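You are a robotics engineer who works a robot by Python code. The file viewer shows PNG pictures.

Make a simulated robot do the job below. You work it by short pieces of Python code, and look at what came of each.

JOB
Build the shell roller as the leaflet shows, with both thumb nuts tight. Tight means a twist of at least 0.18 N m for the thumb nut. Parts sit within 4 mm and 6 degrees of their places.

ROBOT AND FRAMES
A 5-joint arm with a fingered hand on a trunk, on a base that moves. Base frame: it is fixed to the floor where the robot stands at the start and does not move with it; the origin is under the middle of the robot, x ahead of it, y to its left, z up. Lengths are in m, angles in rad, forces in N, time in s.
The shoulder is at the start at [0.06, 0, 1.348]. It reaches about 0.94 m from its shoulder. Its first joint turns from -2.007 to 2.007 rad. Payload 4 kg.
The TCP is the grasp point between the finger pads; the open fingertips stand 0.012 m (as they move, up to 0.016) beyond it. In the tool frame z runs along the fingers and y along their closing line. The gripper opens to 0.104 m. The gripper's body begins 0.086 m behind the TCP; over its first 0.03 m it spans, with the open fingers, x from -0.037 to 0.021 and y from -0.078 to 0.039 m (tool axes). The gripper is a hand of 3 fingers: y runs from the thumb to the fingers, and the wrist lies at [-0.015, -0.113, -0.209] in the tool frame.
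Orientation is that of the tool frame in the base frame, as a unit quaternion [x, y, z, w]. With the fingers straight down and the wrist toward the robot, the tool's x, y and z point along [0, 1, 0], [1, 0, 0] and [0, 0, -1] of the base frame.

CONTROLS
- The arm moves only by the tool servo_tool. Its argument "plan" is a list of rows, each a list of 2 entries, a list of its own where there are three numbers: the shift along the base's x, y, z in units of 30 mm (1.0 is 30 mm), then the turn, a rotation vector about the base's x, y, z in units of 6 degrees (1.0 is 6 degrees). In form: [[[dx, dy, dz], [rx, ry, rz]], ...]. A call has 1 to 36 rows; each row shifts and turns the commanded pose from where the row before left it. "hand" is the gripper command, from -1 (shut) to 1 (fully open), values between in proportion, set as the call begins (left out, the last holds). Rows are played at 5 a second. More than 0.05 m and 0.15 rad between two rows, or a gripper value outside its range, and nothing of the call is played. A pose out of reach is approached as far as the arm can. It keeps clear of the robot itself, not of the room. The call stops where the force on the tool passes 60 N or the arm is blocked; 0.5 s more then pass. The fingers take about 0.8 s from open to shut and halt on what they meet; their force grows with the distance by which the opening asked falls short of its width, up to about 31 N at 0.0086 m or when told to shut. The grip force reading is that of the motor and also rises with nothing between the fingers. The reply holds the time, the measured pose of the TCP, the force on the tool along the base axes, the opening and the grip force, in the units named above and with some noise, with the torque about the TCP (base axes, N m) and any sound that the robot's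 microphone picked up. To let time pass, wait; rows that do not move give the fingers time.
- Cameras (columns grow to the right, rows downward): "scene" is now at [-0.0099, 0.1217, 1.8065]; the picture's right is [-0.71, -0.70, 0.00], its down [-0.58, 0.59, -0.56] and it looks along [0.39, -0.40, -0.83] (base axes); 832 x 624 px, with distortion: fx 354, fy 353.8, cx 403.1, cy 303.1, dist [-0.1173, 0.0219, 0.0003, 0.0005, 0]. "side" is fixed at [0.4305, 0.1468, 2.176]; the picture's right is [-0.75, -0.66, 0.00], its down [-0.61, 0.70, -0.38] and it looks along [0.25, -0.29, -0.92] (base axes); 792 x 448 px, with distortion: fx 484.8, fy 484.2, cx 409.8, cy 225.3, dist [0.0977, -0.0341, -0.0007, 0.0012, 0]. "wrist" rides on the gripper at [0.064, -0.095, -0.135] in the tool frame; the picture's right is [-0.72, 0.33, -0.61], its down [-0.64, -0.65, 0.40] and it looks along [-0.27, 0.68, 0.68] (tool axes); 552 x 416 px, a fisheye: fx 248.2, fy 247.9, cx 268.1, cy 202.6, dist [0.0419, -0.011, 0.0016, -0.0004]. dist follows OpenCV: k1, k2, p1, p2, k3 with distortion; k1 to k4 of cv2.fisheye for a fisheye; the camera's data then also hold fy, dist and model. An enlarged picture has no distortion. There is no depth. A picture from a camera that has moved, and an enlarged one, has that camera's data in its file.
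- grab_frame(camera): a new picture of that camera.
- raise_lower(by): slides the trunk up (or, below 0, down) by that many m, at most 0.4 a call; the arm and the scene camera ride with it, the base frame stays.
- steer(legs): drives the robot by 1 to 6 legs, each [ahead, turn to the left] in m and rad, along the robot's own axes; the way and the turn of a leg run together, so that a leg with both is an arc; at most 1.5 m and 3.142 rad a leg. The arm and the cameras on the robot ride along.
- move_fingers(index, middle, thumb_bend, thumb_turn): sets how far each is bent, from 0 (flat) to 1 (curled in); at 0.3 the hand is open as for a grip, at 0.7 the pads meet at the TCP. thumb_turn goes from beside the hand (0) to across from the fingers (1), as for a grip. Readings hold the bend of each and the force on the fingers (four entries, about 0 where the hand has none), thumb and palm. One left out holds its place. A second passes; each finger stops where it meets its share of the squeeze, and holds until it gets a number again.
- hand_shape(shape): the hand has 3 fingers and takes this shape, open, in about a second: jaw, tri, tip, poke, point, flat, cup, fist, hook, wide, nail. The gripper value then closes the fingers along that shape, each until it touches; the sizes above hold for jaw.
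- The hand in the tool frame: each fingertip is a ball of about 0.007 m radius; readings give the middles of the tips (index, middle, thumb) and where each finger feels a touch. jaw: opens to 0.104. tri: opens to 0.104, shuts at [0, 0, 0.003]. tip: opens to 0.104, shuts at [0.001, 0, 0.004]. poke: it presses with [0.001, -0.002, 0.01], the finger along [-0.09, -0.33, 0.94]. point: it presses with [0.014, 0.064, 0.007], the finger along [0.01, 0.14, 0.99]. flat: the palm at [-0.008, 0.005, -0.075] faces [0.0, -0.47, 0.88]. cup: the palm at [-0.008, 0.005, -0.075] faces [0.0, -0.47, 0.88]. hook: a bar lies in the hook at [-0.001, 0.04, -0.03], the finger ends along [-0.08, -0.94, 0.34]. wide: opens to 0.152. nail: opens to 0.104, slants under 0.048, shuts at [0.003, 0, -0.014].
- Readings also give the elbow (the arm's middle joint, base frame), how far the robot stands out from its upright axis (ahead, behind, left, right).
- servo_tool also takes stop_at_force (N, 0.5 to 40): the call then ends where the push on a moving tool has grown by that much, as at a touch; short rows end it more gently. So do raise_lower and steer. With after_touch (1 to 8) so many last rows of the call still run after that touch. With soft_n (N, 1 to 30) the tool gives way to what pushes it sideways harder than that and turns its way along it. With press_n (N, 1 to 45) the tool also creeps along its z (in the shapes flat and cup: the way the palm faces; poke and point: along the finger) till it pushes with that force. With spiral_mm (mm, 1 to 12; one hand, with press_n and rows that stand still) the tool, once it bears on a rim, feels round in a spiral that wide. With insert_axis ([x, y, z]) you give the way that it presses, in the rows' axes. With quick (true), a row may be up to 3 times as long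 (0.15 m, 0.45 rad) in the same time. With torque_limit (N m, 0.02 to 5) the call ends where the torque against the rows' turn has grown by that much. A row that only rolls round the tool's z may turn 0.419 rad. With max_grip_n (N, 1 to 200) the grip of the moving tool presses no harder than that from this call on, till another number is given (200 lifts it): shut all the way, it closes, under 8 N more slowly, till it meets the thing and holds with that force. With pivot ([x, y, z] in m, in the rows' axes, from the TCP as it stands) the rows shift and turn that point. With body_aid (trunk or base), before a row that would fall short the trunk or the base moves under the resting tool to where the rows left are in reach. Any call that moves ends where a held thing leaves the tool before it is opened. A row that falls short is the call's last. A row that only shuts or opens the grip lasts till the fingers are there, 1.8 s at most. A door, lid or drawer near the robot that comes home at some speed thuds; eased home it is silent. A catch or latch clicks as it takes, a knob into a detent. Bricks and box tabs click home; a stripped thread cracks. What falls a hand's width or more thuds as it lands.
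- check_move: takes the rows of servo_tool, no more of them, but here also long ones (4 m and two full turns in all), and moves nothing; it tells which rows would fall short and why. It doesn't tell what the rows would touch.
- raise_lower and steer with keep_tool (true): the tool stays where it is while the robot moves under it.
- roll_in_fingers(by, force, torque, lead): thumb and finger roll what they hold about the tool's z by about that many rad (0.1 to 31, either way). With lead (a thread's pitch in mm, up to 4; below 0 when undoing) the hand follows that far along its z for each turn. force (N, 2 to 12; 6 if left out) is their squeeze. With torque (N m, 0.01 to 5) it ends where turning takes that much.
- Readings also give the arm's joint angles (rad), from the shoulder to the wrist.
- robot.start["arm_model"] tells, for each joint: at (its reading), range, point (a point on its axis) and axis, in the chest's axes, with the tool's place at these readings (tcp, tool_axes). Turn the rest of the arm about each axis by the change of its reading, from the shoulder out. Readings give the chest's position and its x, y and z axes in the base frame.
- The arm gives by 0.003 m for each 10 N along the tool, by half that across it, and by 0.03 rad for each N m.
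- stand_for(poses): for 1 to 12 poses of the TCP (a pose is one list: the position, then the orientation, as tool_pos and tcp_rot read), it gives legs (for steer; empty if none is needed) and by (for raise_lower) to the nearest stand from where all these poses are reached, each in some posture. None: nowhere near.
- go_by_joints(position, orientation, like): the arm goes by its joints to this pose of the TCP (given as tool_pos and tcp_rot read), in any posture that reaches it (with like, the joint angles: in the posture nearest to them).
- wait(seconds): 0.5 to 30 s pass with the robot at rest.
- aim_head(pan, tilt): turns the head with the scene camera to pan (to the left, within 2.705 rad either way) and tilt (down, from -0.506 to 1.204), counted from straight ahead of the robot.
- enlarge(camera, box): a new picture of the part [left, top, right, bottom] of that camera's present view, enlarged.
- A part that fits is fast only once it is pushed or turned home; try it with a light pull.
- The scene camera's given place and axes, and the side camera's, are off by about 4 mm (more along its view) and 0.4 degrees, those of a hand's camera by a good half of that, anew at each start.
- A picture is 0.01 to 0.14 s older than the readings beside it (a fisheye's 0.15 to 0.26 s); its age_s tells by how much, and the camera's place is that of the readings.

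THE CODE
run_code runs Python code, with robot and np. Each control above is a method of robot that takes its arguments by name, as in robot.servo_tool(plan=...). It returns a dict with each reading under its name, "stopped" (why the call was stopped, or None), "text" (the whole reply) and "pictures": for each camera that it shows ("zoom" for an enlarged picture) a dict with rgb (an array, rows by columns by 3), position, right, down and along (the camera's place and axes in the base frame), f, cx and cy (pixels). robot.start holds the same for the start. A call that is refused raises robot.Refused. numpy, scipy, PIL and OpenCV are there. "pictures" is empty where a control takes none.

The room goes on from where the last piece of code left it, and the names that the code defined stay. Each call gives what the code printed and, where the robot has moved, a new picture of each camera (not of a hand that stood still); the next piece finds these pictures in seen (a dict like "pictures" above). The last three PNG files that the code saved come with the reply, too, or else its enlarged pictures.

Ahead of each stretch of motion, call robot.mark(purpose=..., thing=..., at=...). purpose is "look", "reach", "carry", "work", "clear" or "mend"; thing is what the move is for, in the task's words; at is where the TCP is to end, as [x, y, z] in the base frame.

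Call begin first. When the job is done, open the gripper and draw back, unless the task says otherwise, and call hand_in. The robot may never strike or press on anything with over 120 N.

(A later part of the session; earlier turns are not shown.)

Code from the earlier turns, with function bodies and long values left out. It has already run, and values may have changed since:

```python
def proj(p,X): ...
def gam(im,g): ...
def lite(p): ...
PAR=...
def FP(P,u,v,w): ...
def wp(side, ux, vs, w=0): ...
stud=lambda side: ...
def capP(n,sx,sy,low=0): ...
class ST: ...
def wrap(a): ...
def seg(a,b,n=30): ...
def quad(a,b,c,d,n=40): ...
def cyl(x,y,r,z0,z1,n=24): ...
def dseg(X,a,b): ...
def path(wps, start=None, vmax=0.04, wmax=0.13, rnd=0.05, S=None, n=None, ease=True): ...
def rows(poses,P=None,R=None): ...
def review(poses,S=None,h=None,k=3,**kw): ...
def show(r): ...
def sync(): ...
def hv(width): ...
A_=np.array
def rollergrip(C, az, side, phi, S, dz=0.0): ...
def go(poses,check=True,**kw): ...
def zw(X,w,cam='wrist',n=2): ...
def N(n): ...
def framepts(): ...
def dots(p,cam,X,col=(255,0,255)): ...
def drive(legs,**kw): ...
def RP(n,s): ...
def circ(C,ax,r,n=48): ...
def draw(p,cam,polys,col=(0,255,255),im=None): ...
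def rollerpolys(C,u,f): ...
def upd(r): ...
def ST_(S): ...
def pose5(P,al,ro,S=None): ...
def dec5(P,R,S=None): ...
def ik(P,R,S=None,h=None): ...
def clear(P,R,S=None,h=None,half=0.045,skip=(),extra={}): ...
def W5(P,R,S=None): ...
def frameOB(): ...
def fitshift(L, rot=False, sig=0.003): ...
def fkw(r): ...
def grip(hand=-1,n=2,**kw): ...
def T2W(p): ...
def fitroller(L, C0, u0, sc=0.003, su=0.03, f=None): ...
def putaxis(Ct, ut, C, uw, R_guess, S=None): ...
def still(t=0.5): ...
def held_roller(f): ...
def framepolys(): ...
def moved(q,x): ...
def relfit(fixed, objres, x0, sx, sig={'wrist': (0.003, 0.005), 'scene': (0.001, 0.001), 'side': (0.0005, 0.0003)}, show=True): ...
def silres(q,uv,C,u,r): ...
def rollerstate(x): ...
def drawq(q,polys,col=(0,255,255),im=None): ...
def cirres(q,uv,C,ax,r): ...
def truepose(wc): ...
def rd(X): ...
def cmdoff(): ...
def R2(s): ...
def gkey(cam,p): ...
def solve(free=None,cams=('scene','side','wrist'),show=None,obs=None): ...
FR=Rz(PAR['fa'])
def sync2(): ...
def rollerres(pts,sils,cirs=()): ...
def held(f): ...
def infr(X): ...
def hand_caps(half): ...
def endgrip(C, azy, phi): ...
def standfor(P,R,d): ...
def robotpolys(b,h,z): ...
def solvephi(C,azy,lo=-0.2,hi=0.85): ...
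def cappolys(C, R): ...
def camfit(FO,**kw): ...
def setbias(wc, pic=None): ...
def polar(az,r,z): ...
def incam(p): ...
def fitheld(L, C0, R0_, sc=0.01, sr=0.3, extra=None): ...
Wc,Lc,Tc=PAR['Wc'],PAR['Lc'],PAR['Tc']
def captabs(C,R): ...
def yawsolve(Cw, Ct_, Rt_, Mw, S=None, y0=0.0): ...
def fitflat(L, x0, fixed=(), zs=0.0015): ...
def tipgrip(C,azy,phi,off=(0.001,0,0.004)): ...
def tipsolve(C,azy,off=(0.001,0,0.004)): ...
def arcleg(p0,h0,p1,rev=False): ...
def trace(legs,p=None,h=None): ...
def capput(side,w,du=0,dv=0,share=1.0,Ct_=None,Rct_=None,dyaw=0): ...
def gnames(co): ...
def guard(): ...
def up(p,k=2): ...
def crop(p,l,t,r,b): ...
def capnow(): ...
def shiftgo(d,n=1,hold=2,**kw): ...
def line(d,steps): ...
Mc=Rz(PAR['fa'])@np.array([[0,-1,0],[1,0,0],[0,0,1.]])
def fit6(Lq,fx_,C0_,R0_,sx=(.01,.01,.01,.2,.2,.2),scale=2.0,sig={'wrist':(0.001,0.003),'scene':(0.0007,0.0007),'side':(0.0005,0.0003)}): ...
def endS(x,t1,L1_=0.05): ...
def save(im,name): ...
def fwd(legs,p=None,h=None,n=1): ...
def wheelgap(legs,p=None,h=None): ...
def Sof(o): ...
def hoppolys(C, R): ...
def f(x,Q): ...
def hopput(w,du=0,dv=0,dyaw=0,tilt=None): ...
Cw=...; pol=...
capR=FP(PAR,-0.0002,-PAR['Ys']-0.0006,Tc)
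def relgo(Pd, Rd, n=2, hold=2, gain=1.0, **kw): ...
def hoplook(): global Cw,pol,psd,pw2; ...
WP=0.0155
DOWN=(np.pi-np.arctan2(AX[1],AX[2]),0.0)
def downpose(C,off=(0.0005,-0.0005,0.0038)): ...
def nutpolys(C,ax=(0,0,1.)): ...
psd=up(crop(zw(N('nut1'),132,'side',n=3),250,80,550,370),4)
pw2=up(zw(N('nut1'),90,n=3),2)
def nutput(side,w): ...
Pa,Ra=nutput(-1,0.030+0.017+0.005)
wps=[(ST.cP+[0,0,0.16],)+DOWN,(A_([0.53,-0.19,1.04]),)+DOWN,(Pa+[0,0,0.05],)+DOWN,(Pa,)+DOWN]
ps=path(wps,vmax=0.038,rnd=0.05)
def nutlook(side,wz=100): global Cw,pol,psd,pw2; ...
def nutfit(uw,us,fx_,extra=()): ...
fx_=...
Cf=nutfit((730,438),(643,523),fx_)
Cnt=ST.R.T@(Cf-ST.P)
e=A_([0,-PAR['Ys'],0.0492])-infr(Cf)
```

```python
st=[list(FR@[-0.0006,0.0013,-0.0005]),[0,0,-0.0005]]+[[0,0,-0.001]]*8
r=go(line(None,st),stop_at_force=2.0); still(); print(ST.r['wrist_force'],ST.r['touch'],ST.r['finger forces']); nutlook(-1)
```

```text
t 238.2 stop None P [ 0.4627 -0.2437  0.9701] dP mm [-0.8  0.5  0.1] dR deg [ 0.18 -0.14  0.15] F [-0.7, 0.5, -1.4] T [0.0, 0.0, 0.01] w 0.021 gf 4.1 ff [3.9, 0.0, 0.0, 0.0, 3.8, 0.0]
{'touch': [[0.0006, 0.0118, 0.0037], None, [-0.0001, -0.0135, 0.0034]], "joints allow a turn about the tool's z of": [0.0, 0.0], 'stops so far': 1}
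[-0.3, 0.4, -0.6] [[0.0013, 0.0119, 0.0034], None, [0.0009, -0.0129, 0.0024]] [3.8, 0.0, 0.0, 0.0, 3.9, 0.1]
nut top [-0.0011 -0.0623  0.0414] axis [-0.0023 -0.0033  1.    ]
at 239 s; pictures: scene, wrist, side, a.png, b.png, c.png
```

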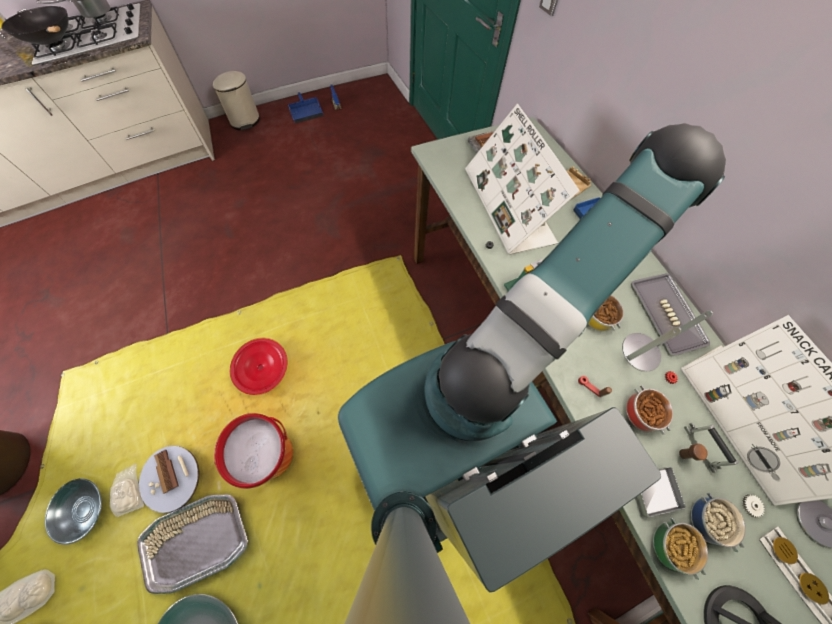

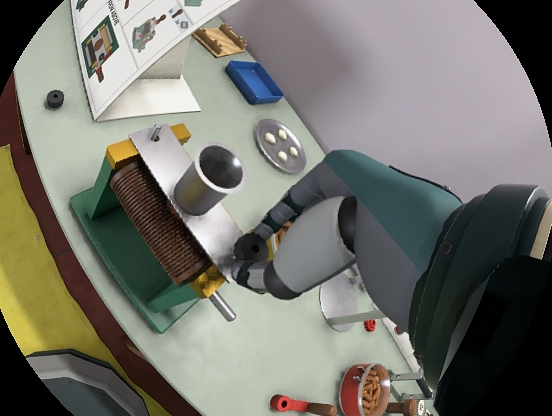

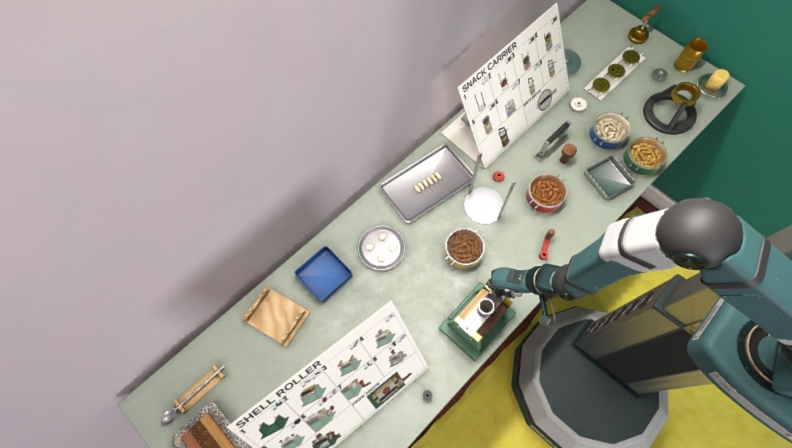

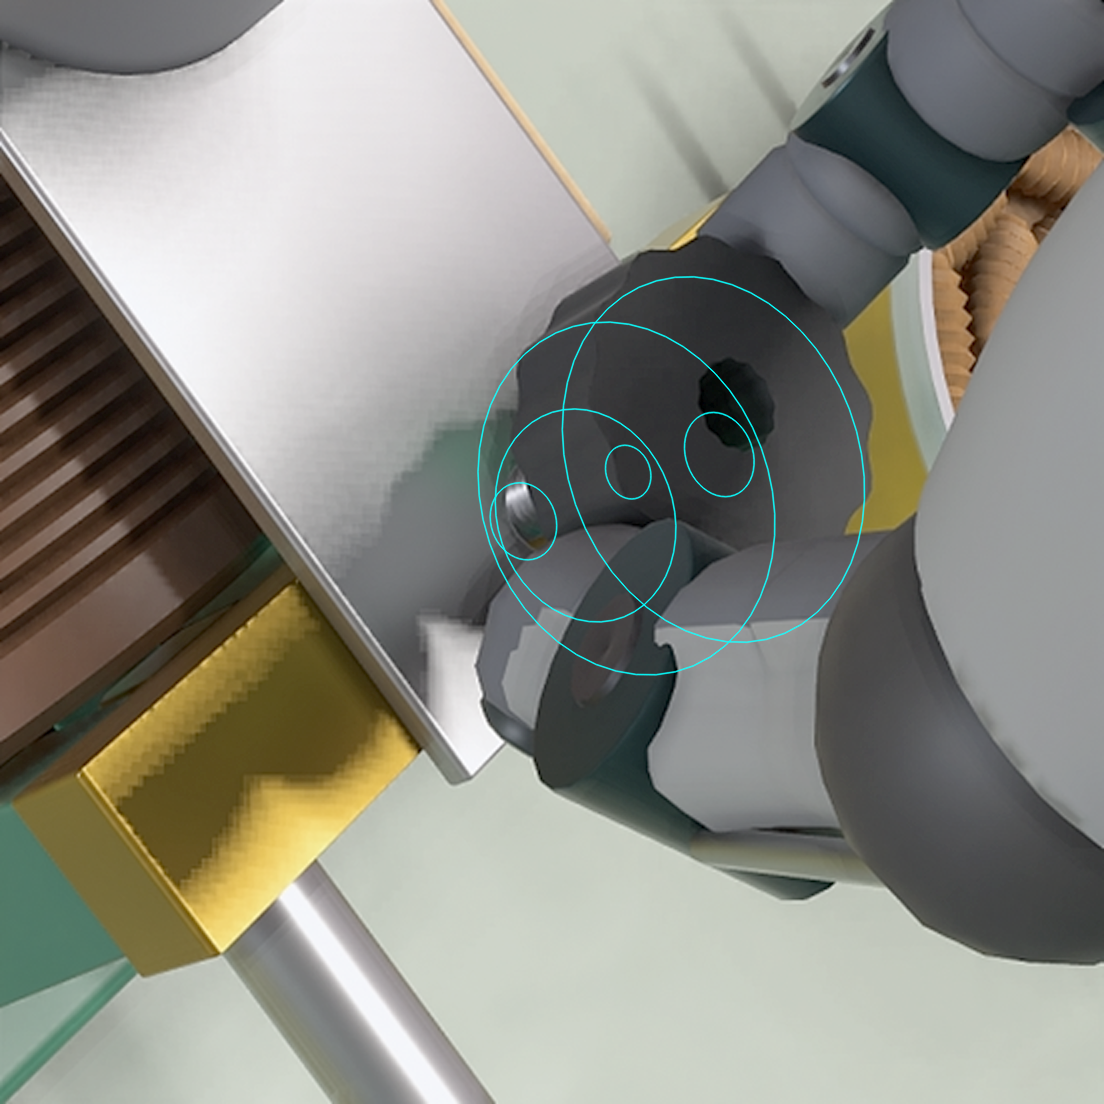

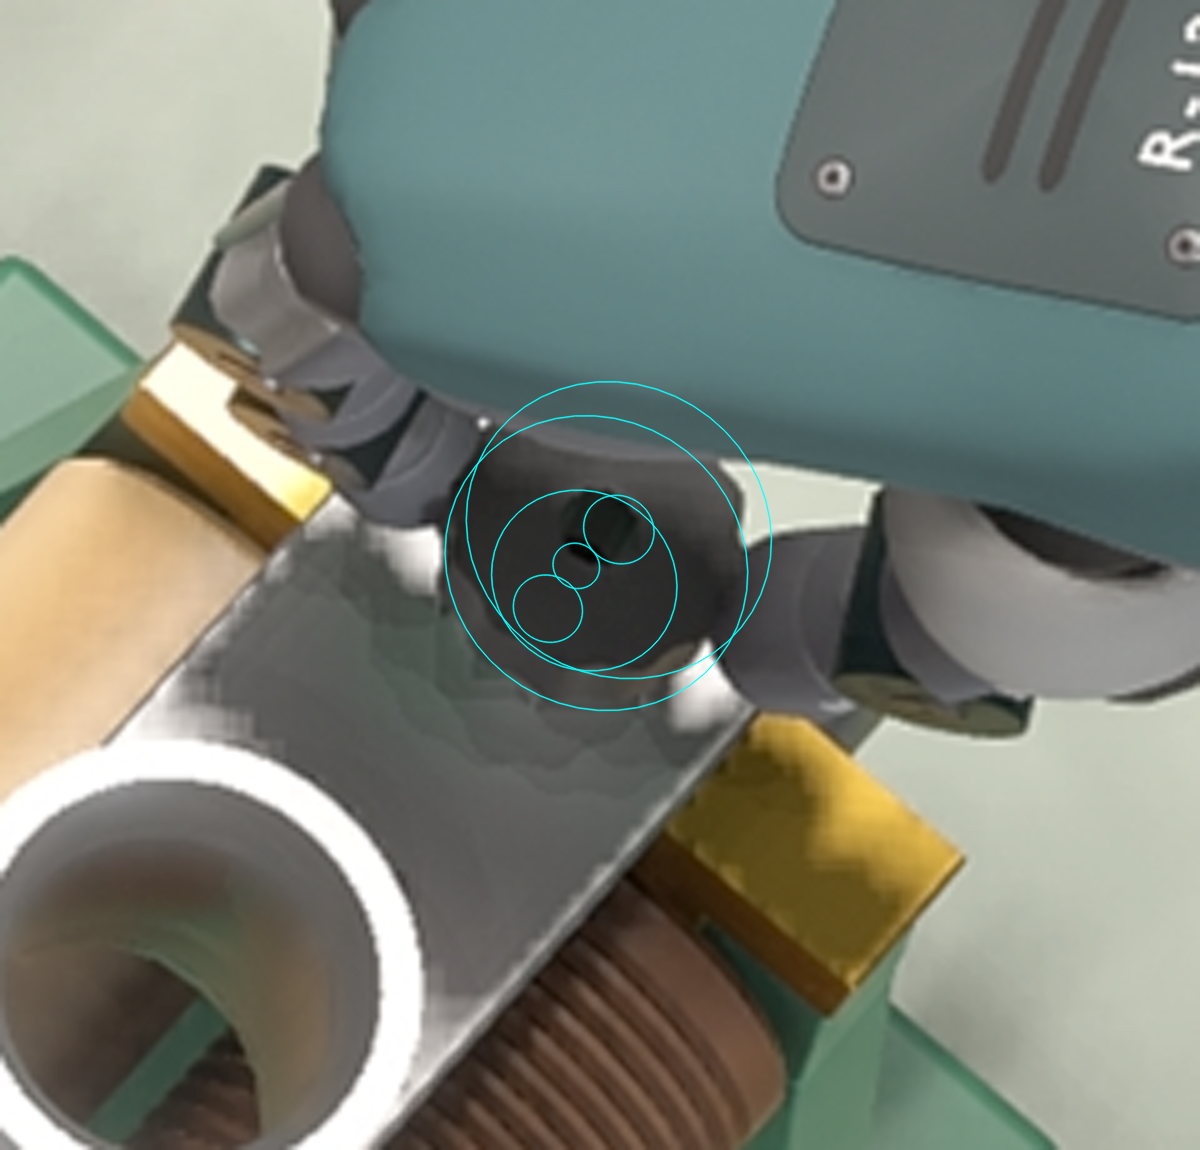

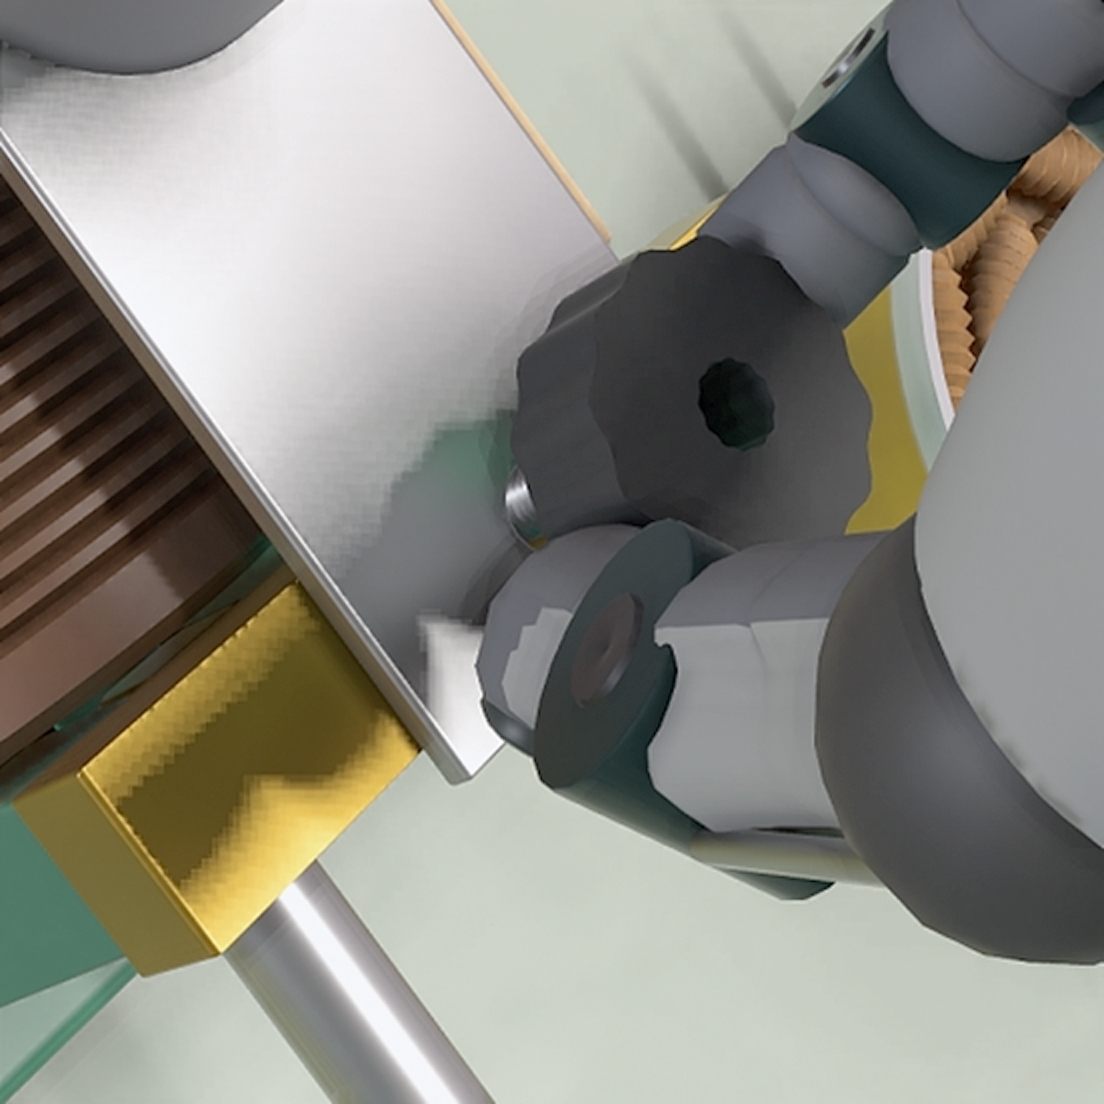

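```python
st=[list(FR@[0.0006,0.0005,-0.001])]+[[0,0,-0.001]]*9
r=go(line(None,st),stop_at_force=2.0); still(); print(ST.r['wrist_force'],ST.r['touch'],ST.r['finger forces']); nutlook(-1)
```

```text
t 240.7 stop stopped in row 7: the force on the tool changed by as much as was asked; the commanded pose now lies on the row's line, as far along as the tool got P [ 0.4634 -0.243   0.9649] dP mm [-0.7  0.7  4.9] dR deg [ 0.18 -0.14  0.12] F [-1.6, 0.1, -0.3] T [-0.05, 0.03, -0.02] w 0.02 gf 3.9 ff [3.1, 0.1, 0.0, 0.0, 4.7, 0.0]
{'touch': [[0.0013, 0.0101, 0.0035], None, [-0.0003, -0.0148, 0.0024]], "joints allow a turn about the tool's z of": [0.0, 0.0], 'stops so far': 1, 'stopped in row 7': "the force on the tool changed by as much as was asked; the commanded pose now lies on the row's line, as far along as the tool got"}
[-1.2, 0.7, -0.8] [[0.0008, 0.0098, 0.0038], None, [0.0001, -0.0145, 0.0034]] [4.3, 0.0, 0.0, 0.0, 6.1, 0.1]
nut top [-0.0001 -0.0616  0.0362] axis [-0.0051 -0.0038  1.    ]
at 241 s; pictures: scene, wrist, side, a.png, b.png, c.png
```

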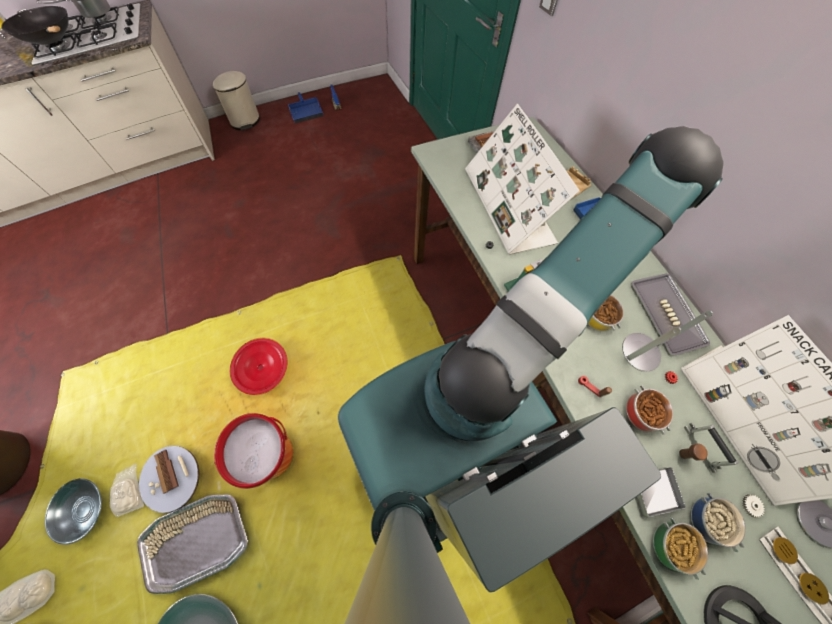

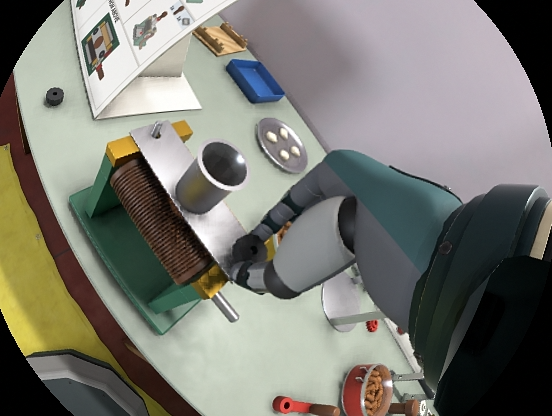

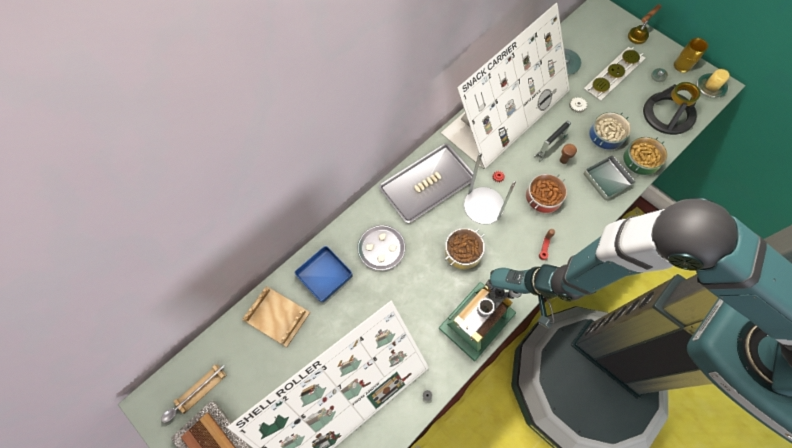

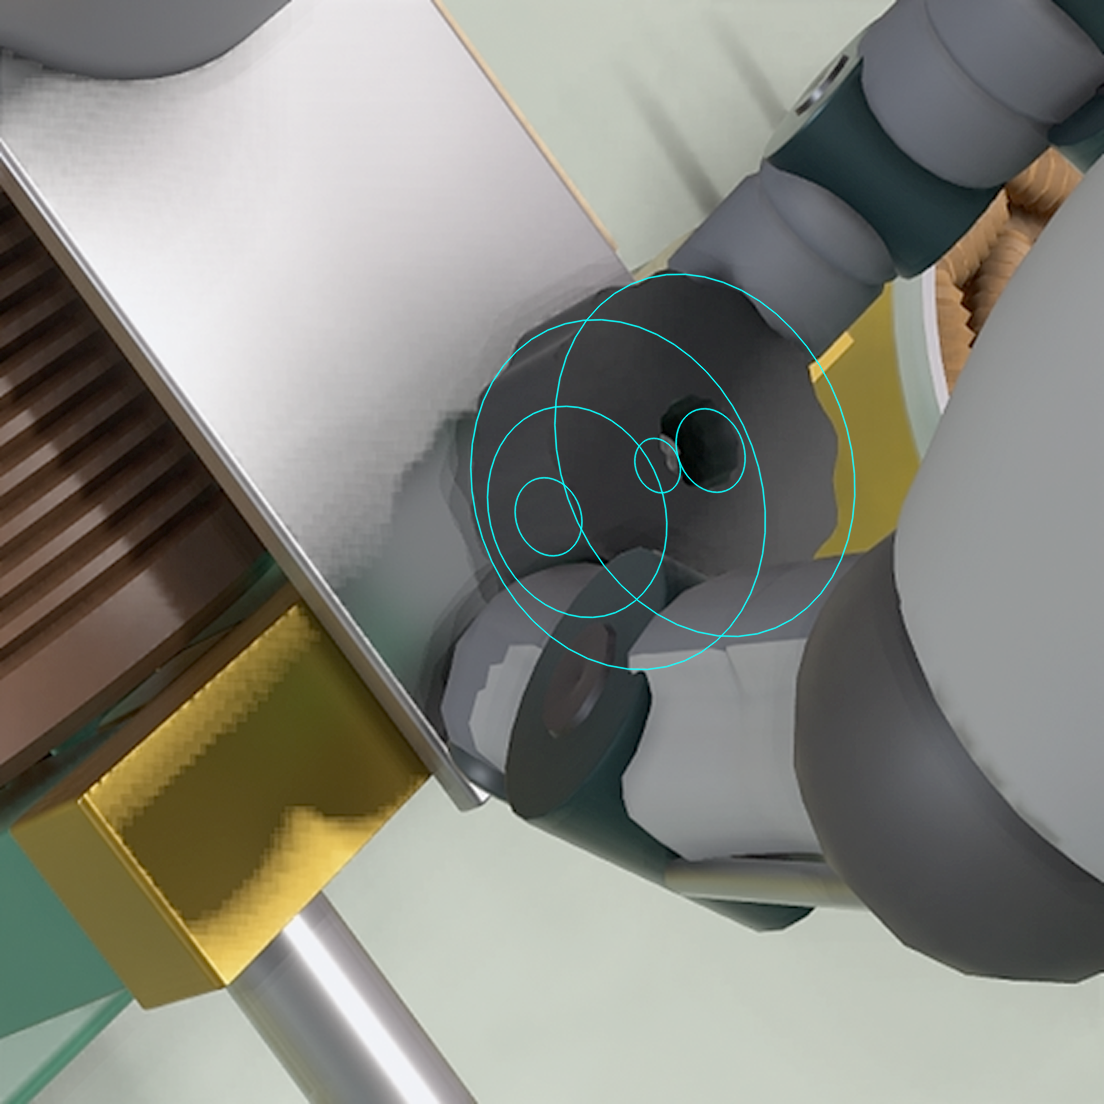

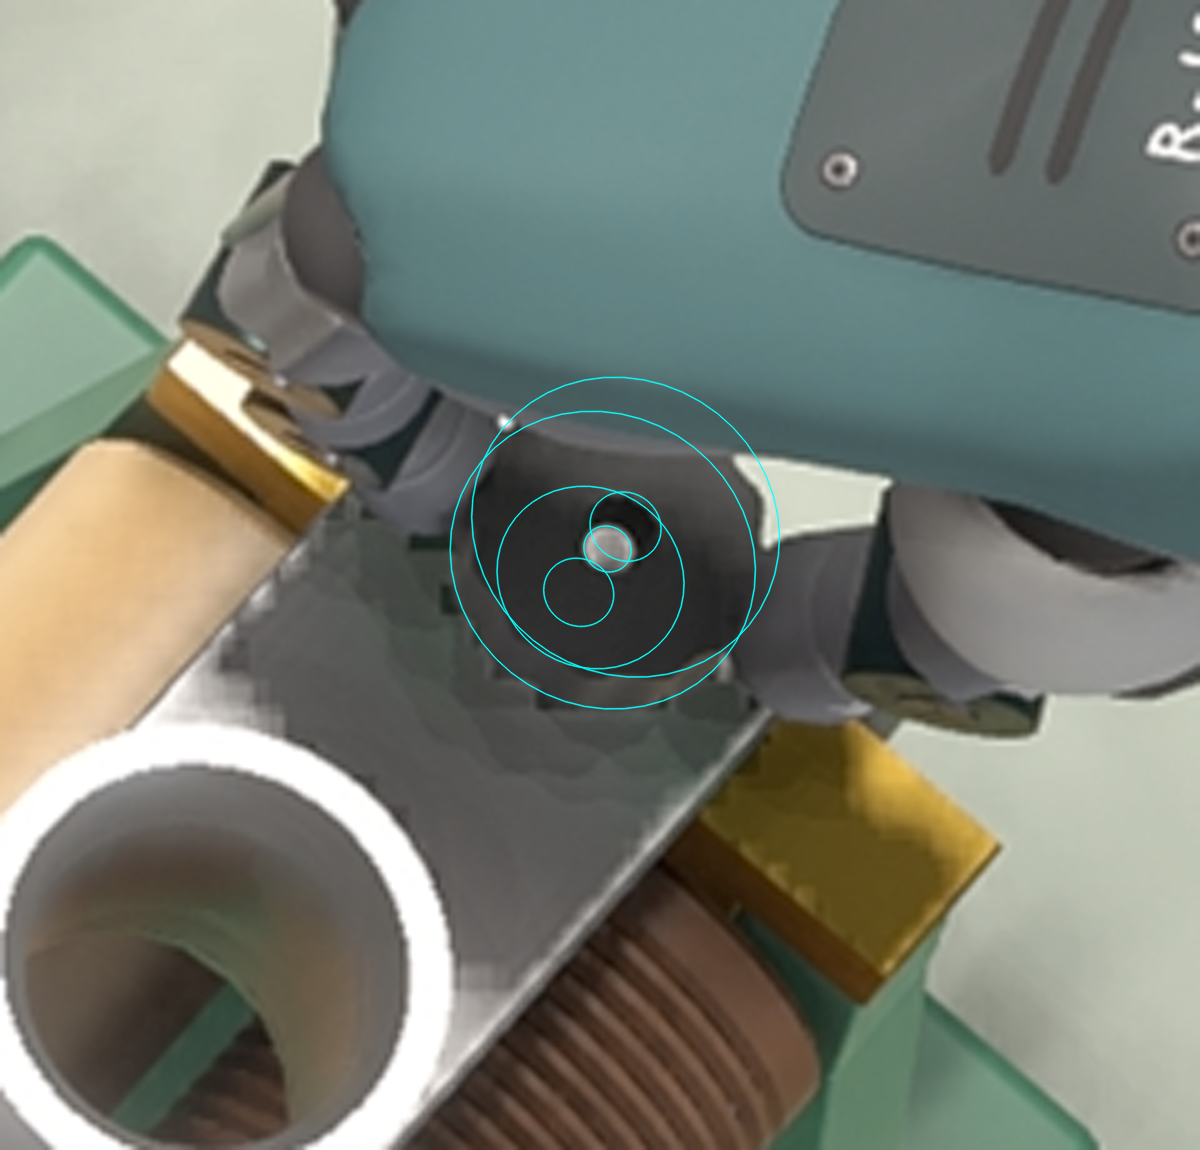

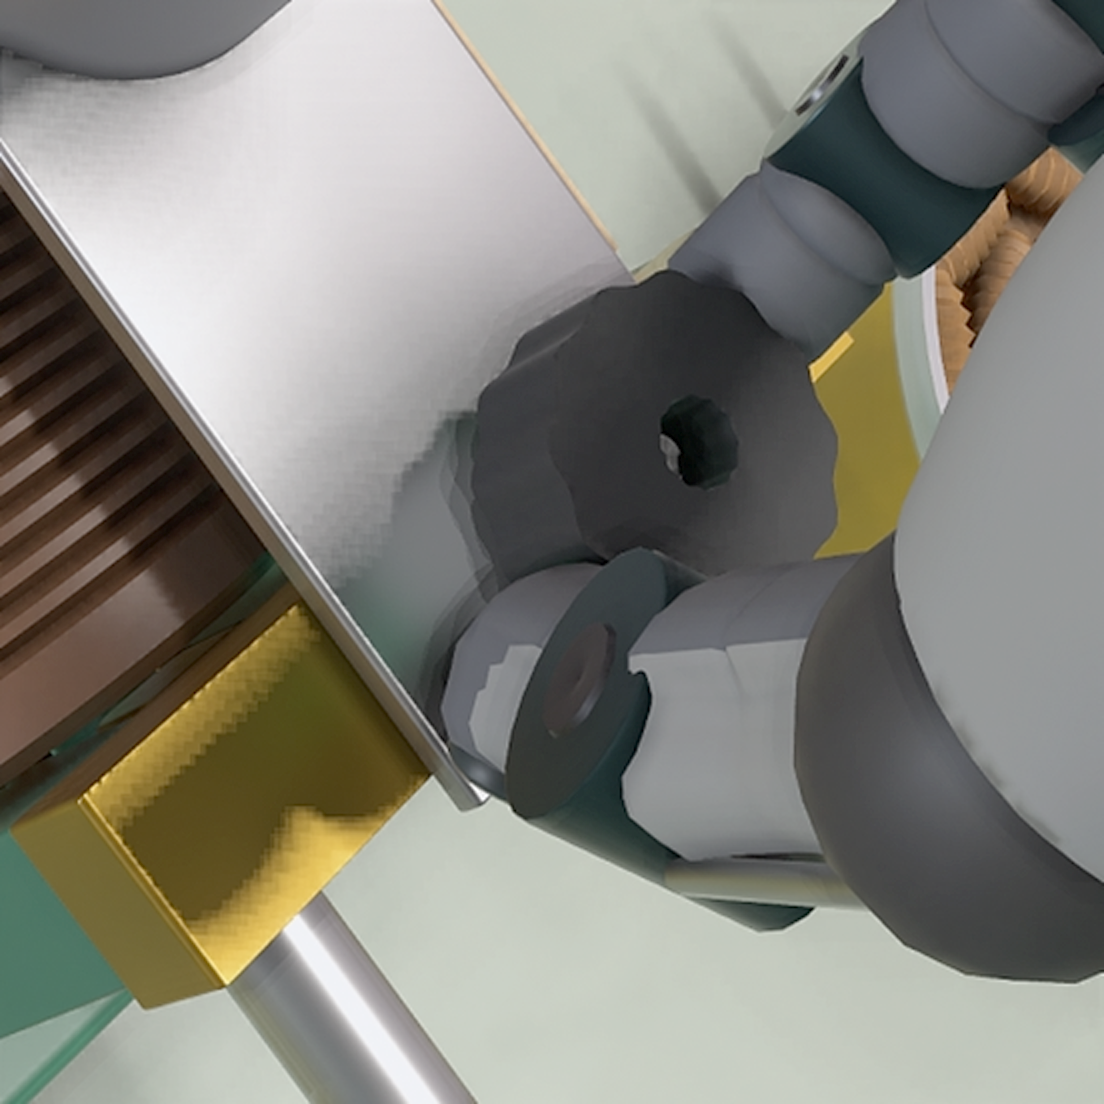

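```python
robot.mark(purpose='work',thing='first thumb nut',at=(ST.P-[0,0,0.003]).tolist())
z0=ST.P[2]
r=upd(robot.roll_in_fingers(by=6.3,lead=1.0,force=6,torque=0.25)); print(r['text']); sync2(); print(ST.P[2]-z0); still(); nutlook(-1)
```

```text
t: 261.7
tool_pos: [0.4639, -0.2444, 0.965]
tcp_rot: [0.603, 0.798, 0.002, 0.0]
wrist_force: [0.8, -0.2, 0.2]
torque: [0.03, 0.01, -0.03]
gripper_width: 0.0255
gripper_force: 0.0
shape: tip
bend: [0.6, 0.94, 0.6, 1.0]
finger forces: [0.0, 0.1, 0.0, 0.0, 0.0, 0.0]
fingertips: [[0.0043, 0.0207, 0.004], [-0.0096, -0.0032, -0.05], [-0.0034, -0.0235, 0.0029]]
joint angles: [1.288, 0.923, 0.0, 2.138, 0.0, -0.571, 0.0]
elbow: [0.2941, -0.3082, 1.5225]
trunk travel left (down, up): [-0.861, 0.129]
robot x, y, heading: [0.014, -0.4455, 1.563]
stands out: [0.286, 0.286, 0.326, 0.496]
chest position: [0.013, -0.4464, 1.3497]
chest axes: [[0.0086, 1.0, 0.0], [-1.0, 0.0086, 0.0001], [0.0001, 0.0, 1.0]]
head pan, tilt: [-0.45, 1.1]
stops so far: 1
fingers rolled: 6.283
strokes: 10
0.0
nut top [ 0.0003 -0.0628  0.0362] axis [-0.0023 -0.0033  1.    ]
at 262 s; pictures: scene, wrist, side, a.png, b.png, c.png
```

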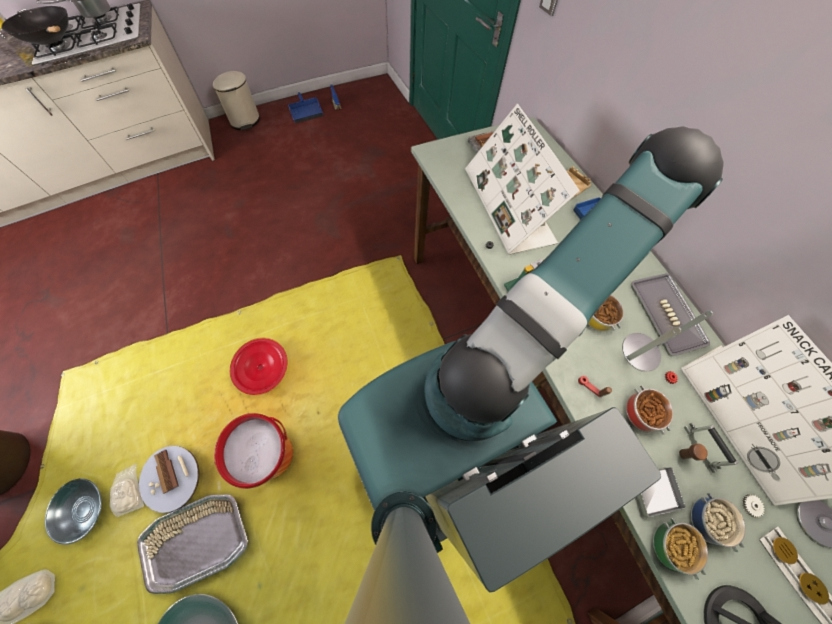

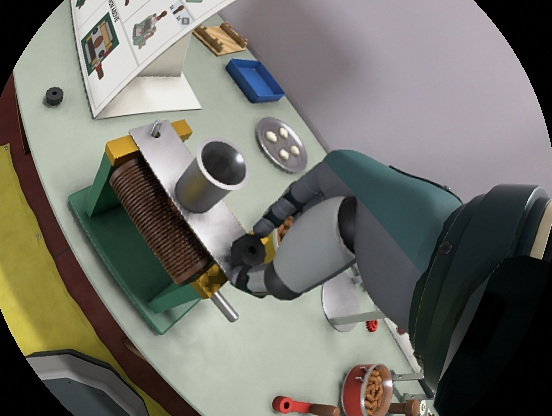

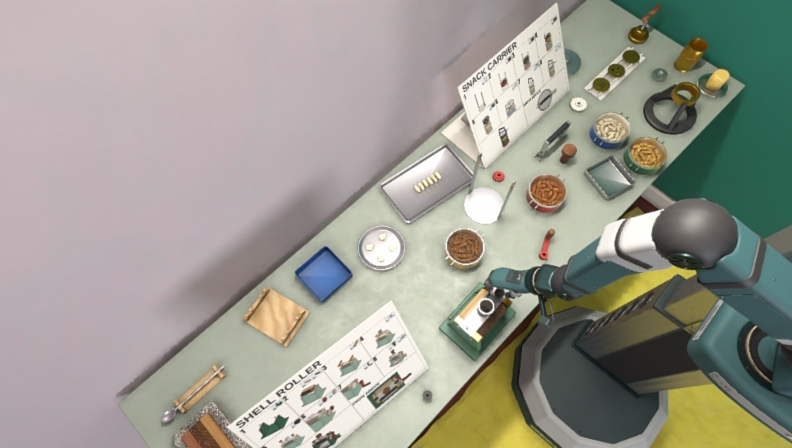

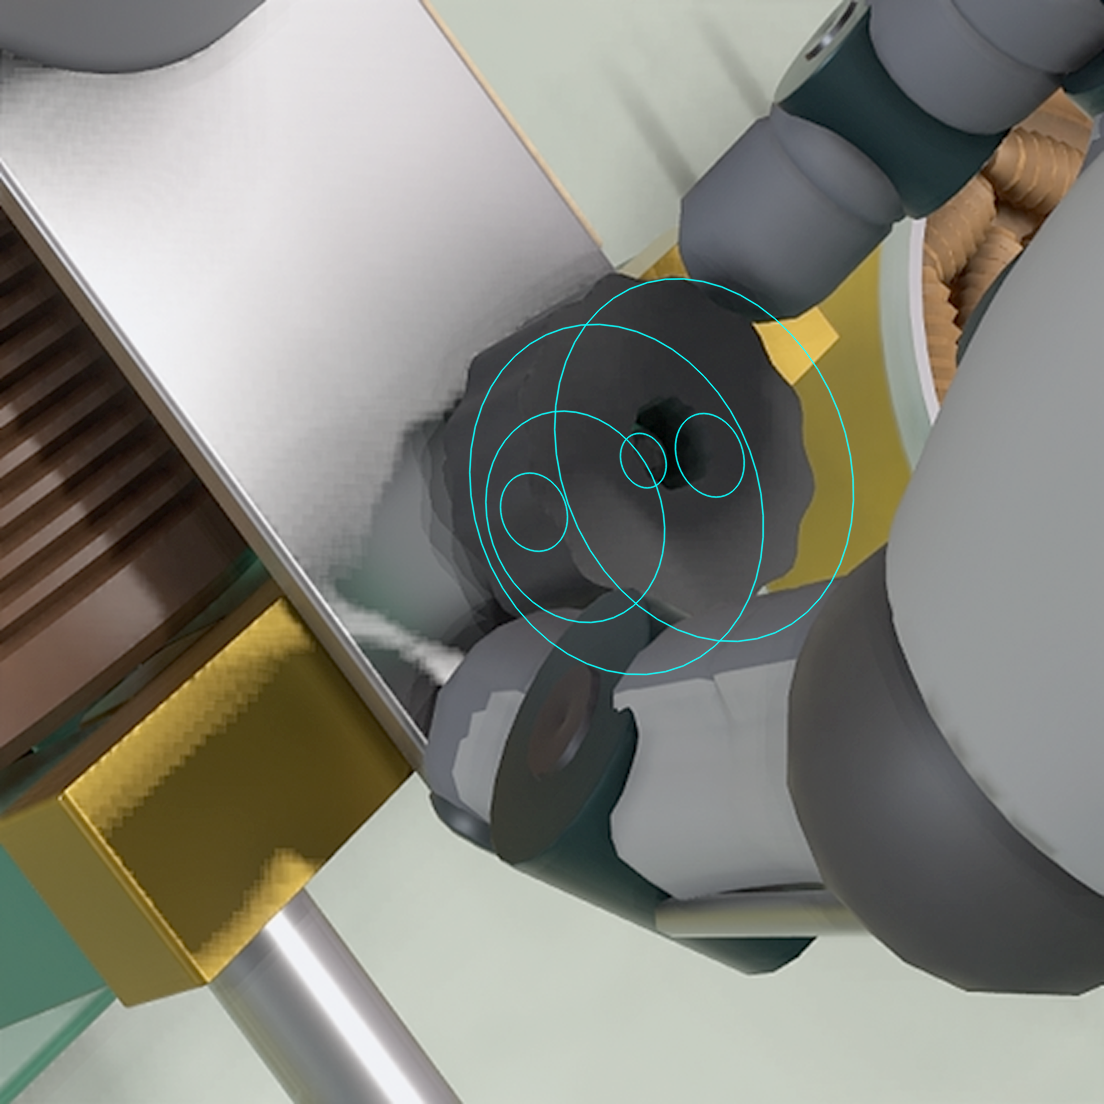

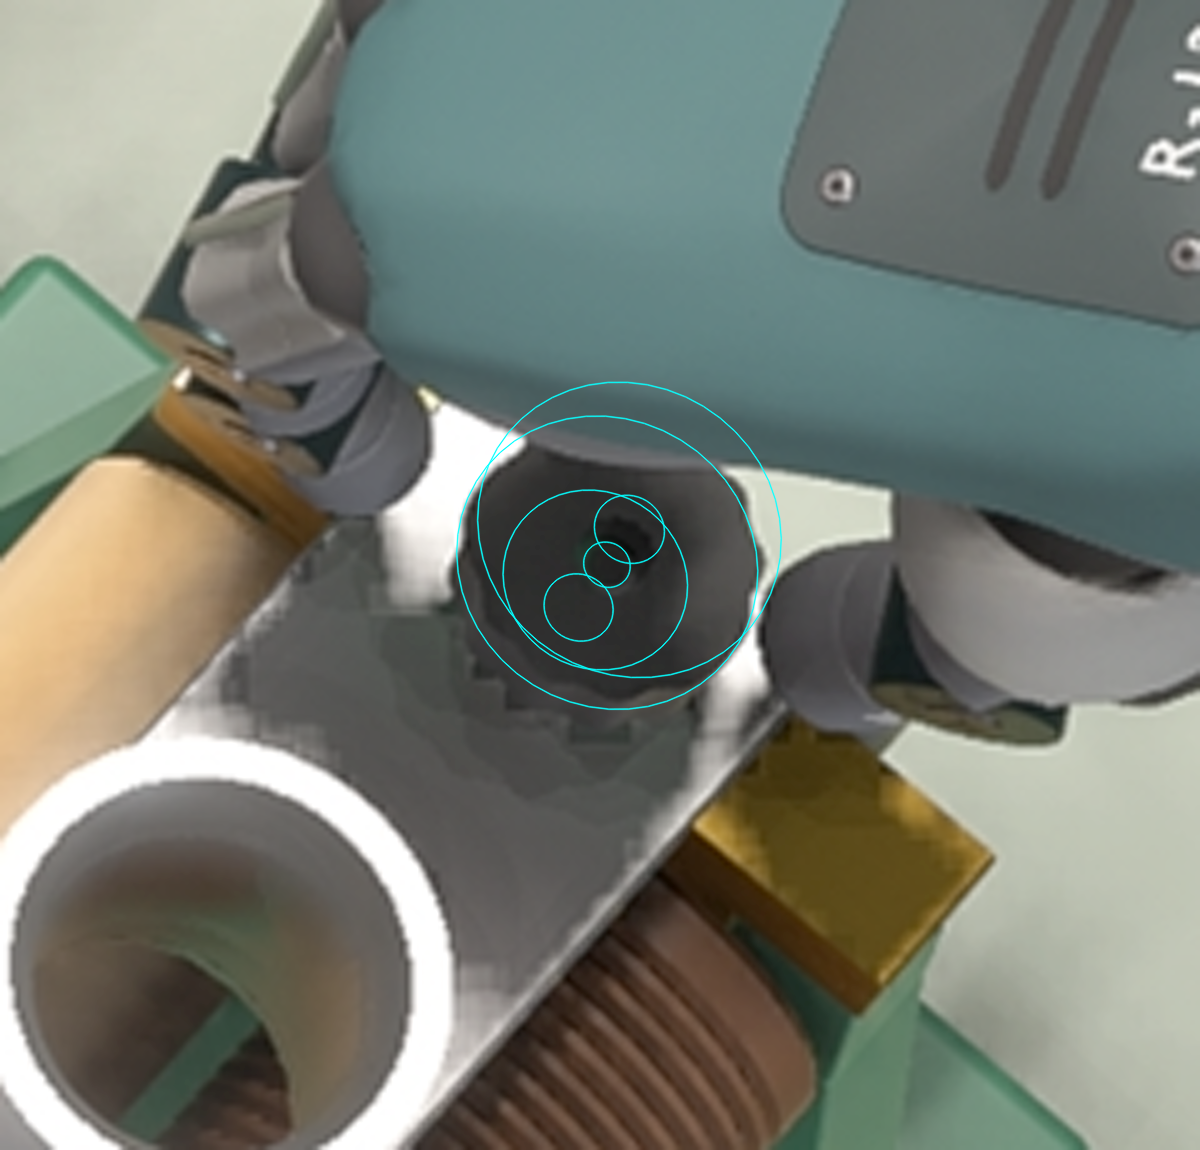

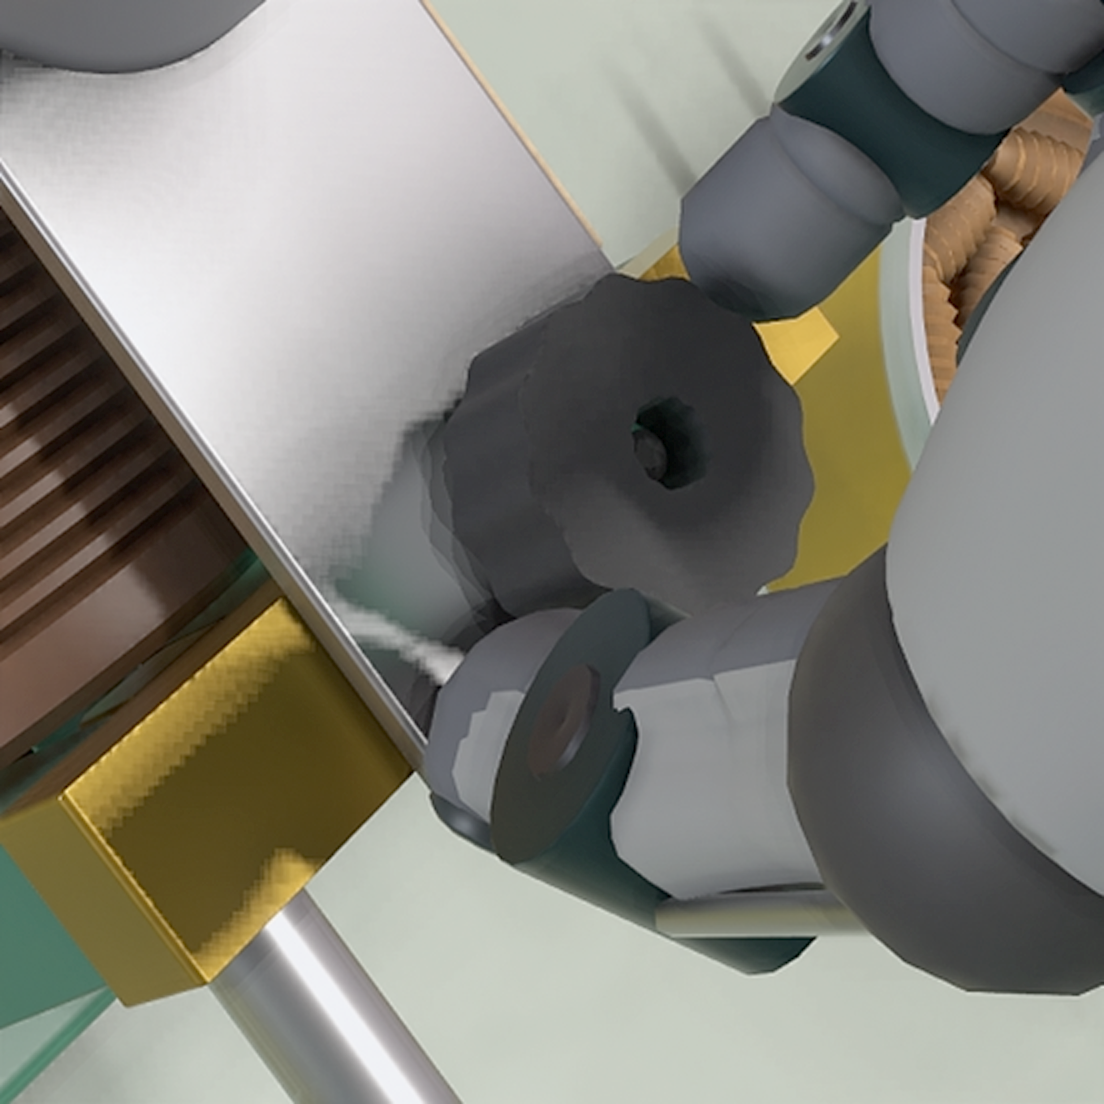

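```python
Pt_,Rt_=downpose(FP(PAR,0,-PAR['Ys'],0.0278),(0.0004,-0.0014,0.0036)); print((Pt_-ST.P)*1000)
r=shiftgo(Pt_-ST.P,1,2); print((Pt_-ST.P)*1000)
r=upd(robot.roll_in_fingers(by=12.6,lead=1.0,force=9,torque=0.25)); print(r['text']); sync2(); still(); nutlook(-1)
```

```text
[-0.8018  1.4292 -3.6657]
t 262.8 stop None P [ 0.4628 -0.2422  0.9609] dP mm [ 0.1 -0.   0.3] dR deg [ 0.17  0.05 -0.17] F [0.4, -0.3, 0.5] T [0.01, 0.0, 0.0] w 0.0268 gf 0.0 ff [0.0, 0.1, 0.1, 0.0, 0.0, 0.0]
{'mean force': [0.09, -0.1, 0.43], "joints allow a turn about the tool's z of": [0.0, 0.0], 'stops so far': 1}
[ 0.3982 -0.6708  0.4343]
t: 299.2
tool_pos: [0.4648, -0.2423, 0.9604]
tcp_rot: [0.603, 0.798, 0.002, 0.0]
wrist_force: [0.8, -0.5, 0.5]
mean force: [-0.77, -0.38, 0.01]
torque: [-0.01, 0.03, 0.02]
gripper_width: 0.0271
gripper_force: 0.1
shape: tip
bend: [0.6, 0.95, 0.61, 1.0]
finger forces: [0.0, 0.0, 0.1, 0.0, 0.0, 0.1]
fingertips: [[0.0059, 0.0201, 0.0044], [-0.009, -0.0033, -0.0506], [-0.0058, -0.0213, 0.0029]]
joint angles: [1.285, 0.941, 0.0, 2.131, 0.0, -0.581, 0.002]
elbow: [0.3003, -0.304, 1.5149]
trunk travel left (down, up): [-0.861, 0.129]
robot x, y, heading: [0.014, -0.4455, 1.563]
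stands out: [0.286, 0.286, 0.326, 0.495]
chest position: [0.013, -0.4463, 1.3497]
chest axes: [[0.0085, 1.0, 0.0], [-1.0, 0.0085, 0.0001], [0.0001, 0.0, 1.0]]
head pan, tilt: [-0.45, 1.1]
stops so far: 1
fingers rolled: 12.601
strokes: 17
nut top [ 0.001  -0.0608  0.0316] axis [-0.0023 -0.0033  1.    ]
at 300 s; pictures: scene, wrist, side, a.png, b.png, c.png
```

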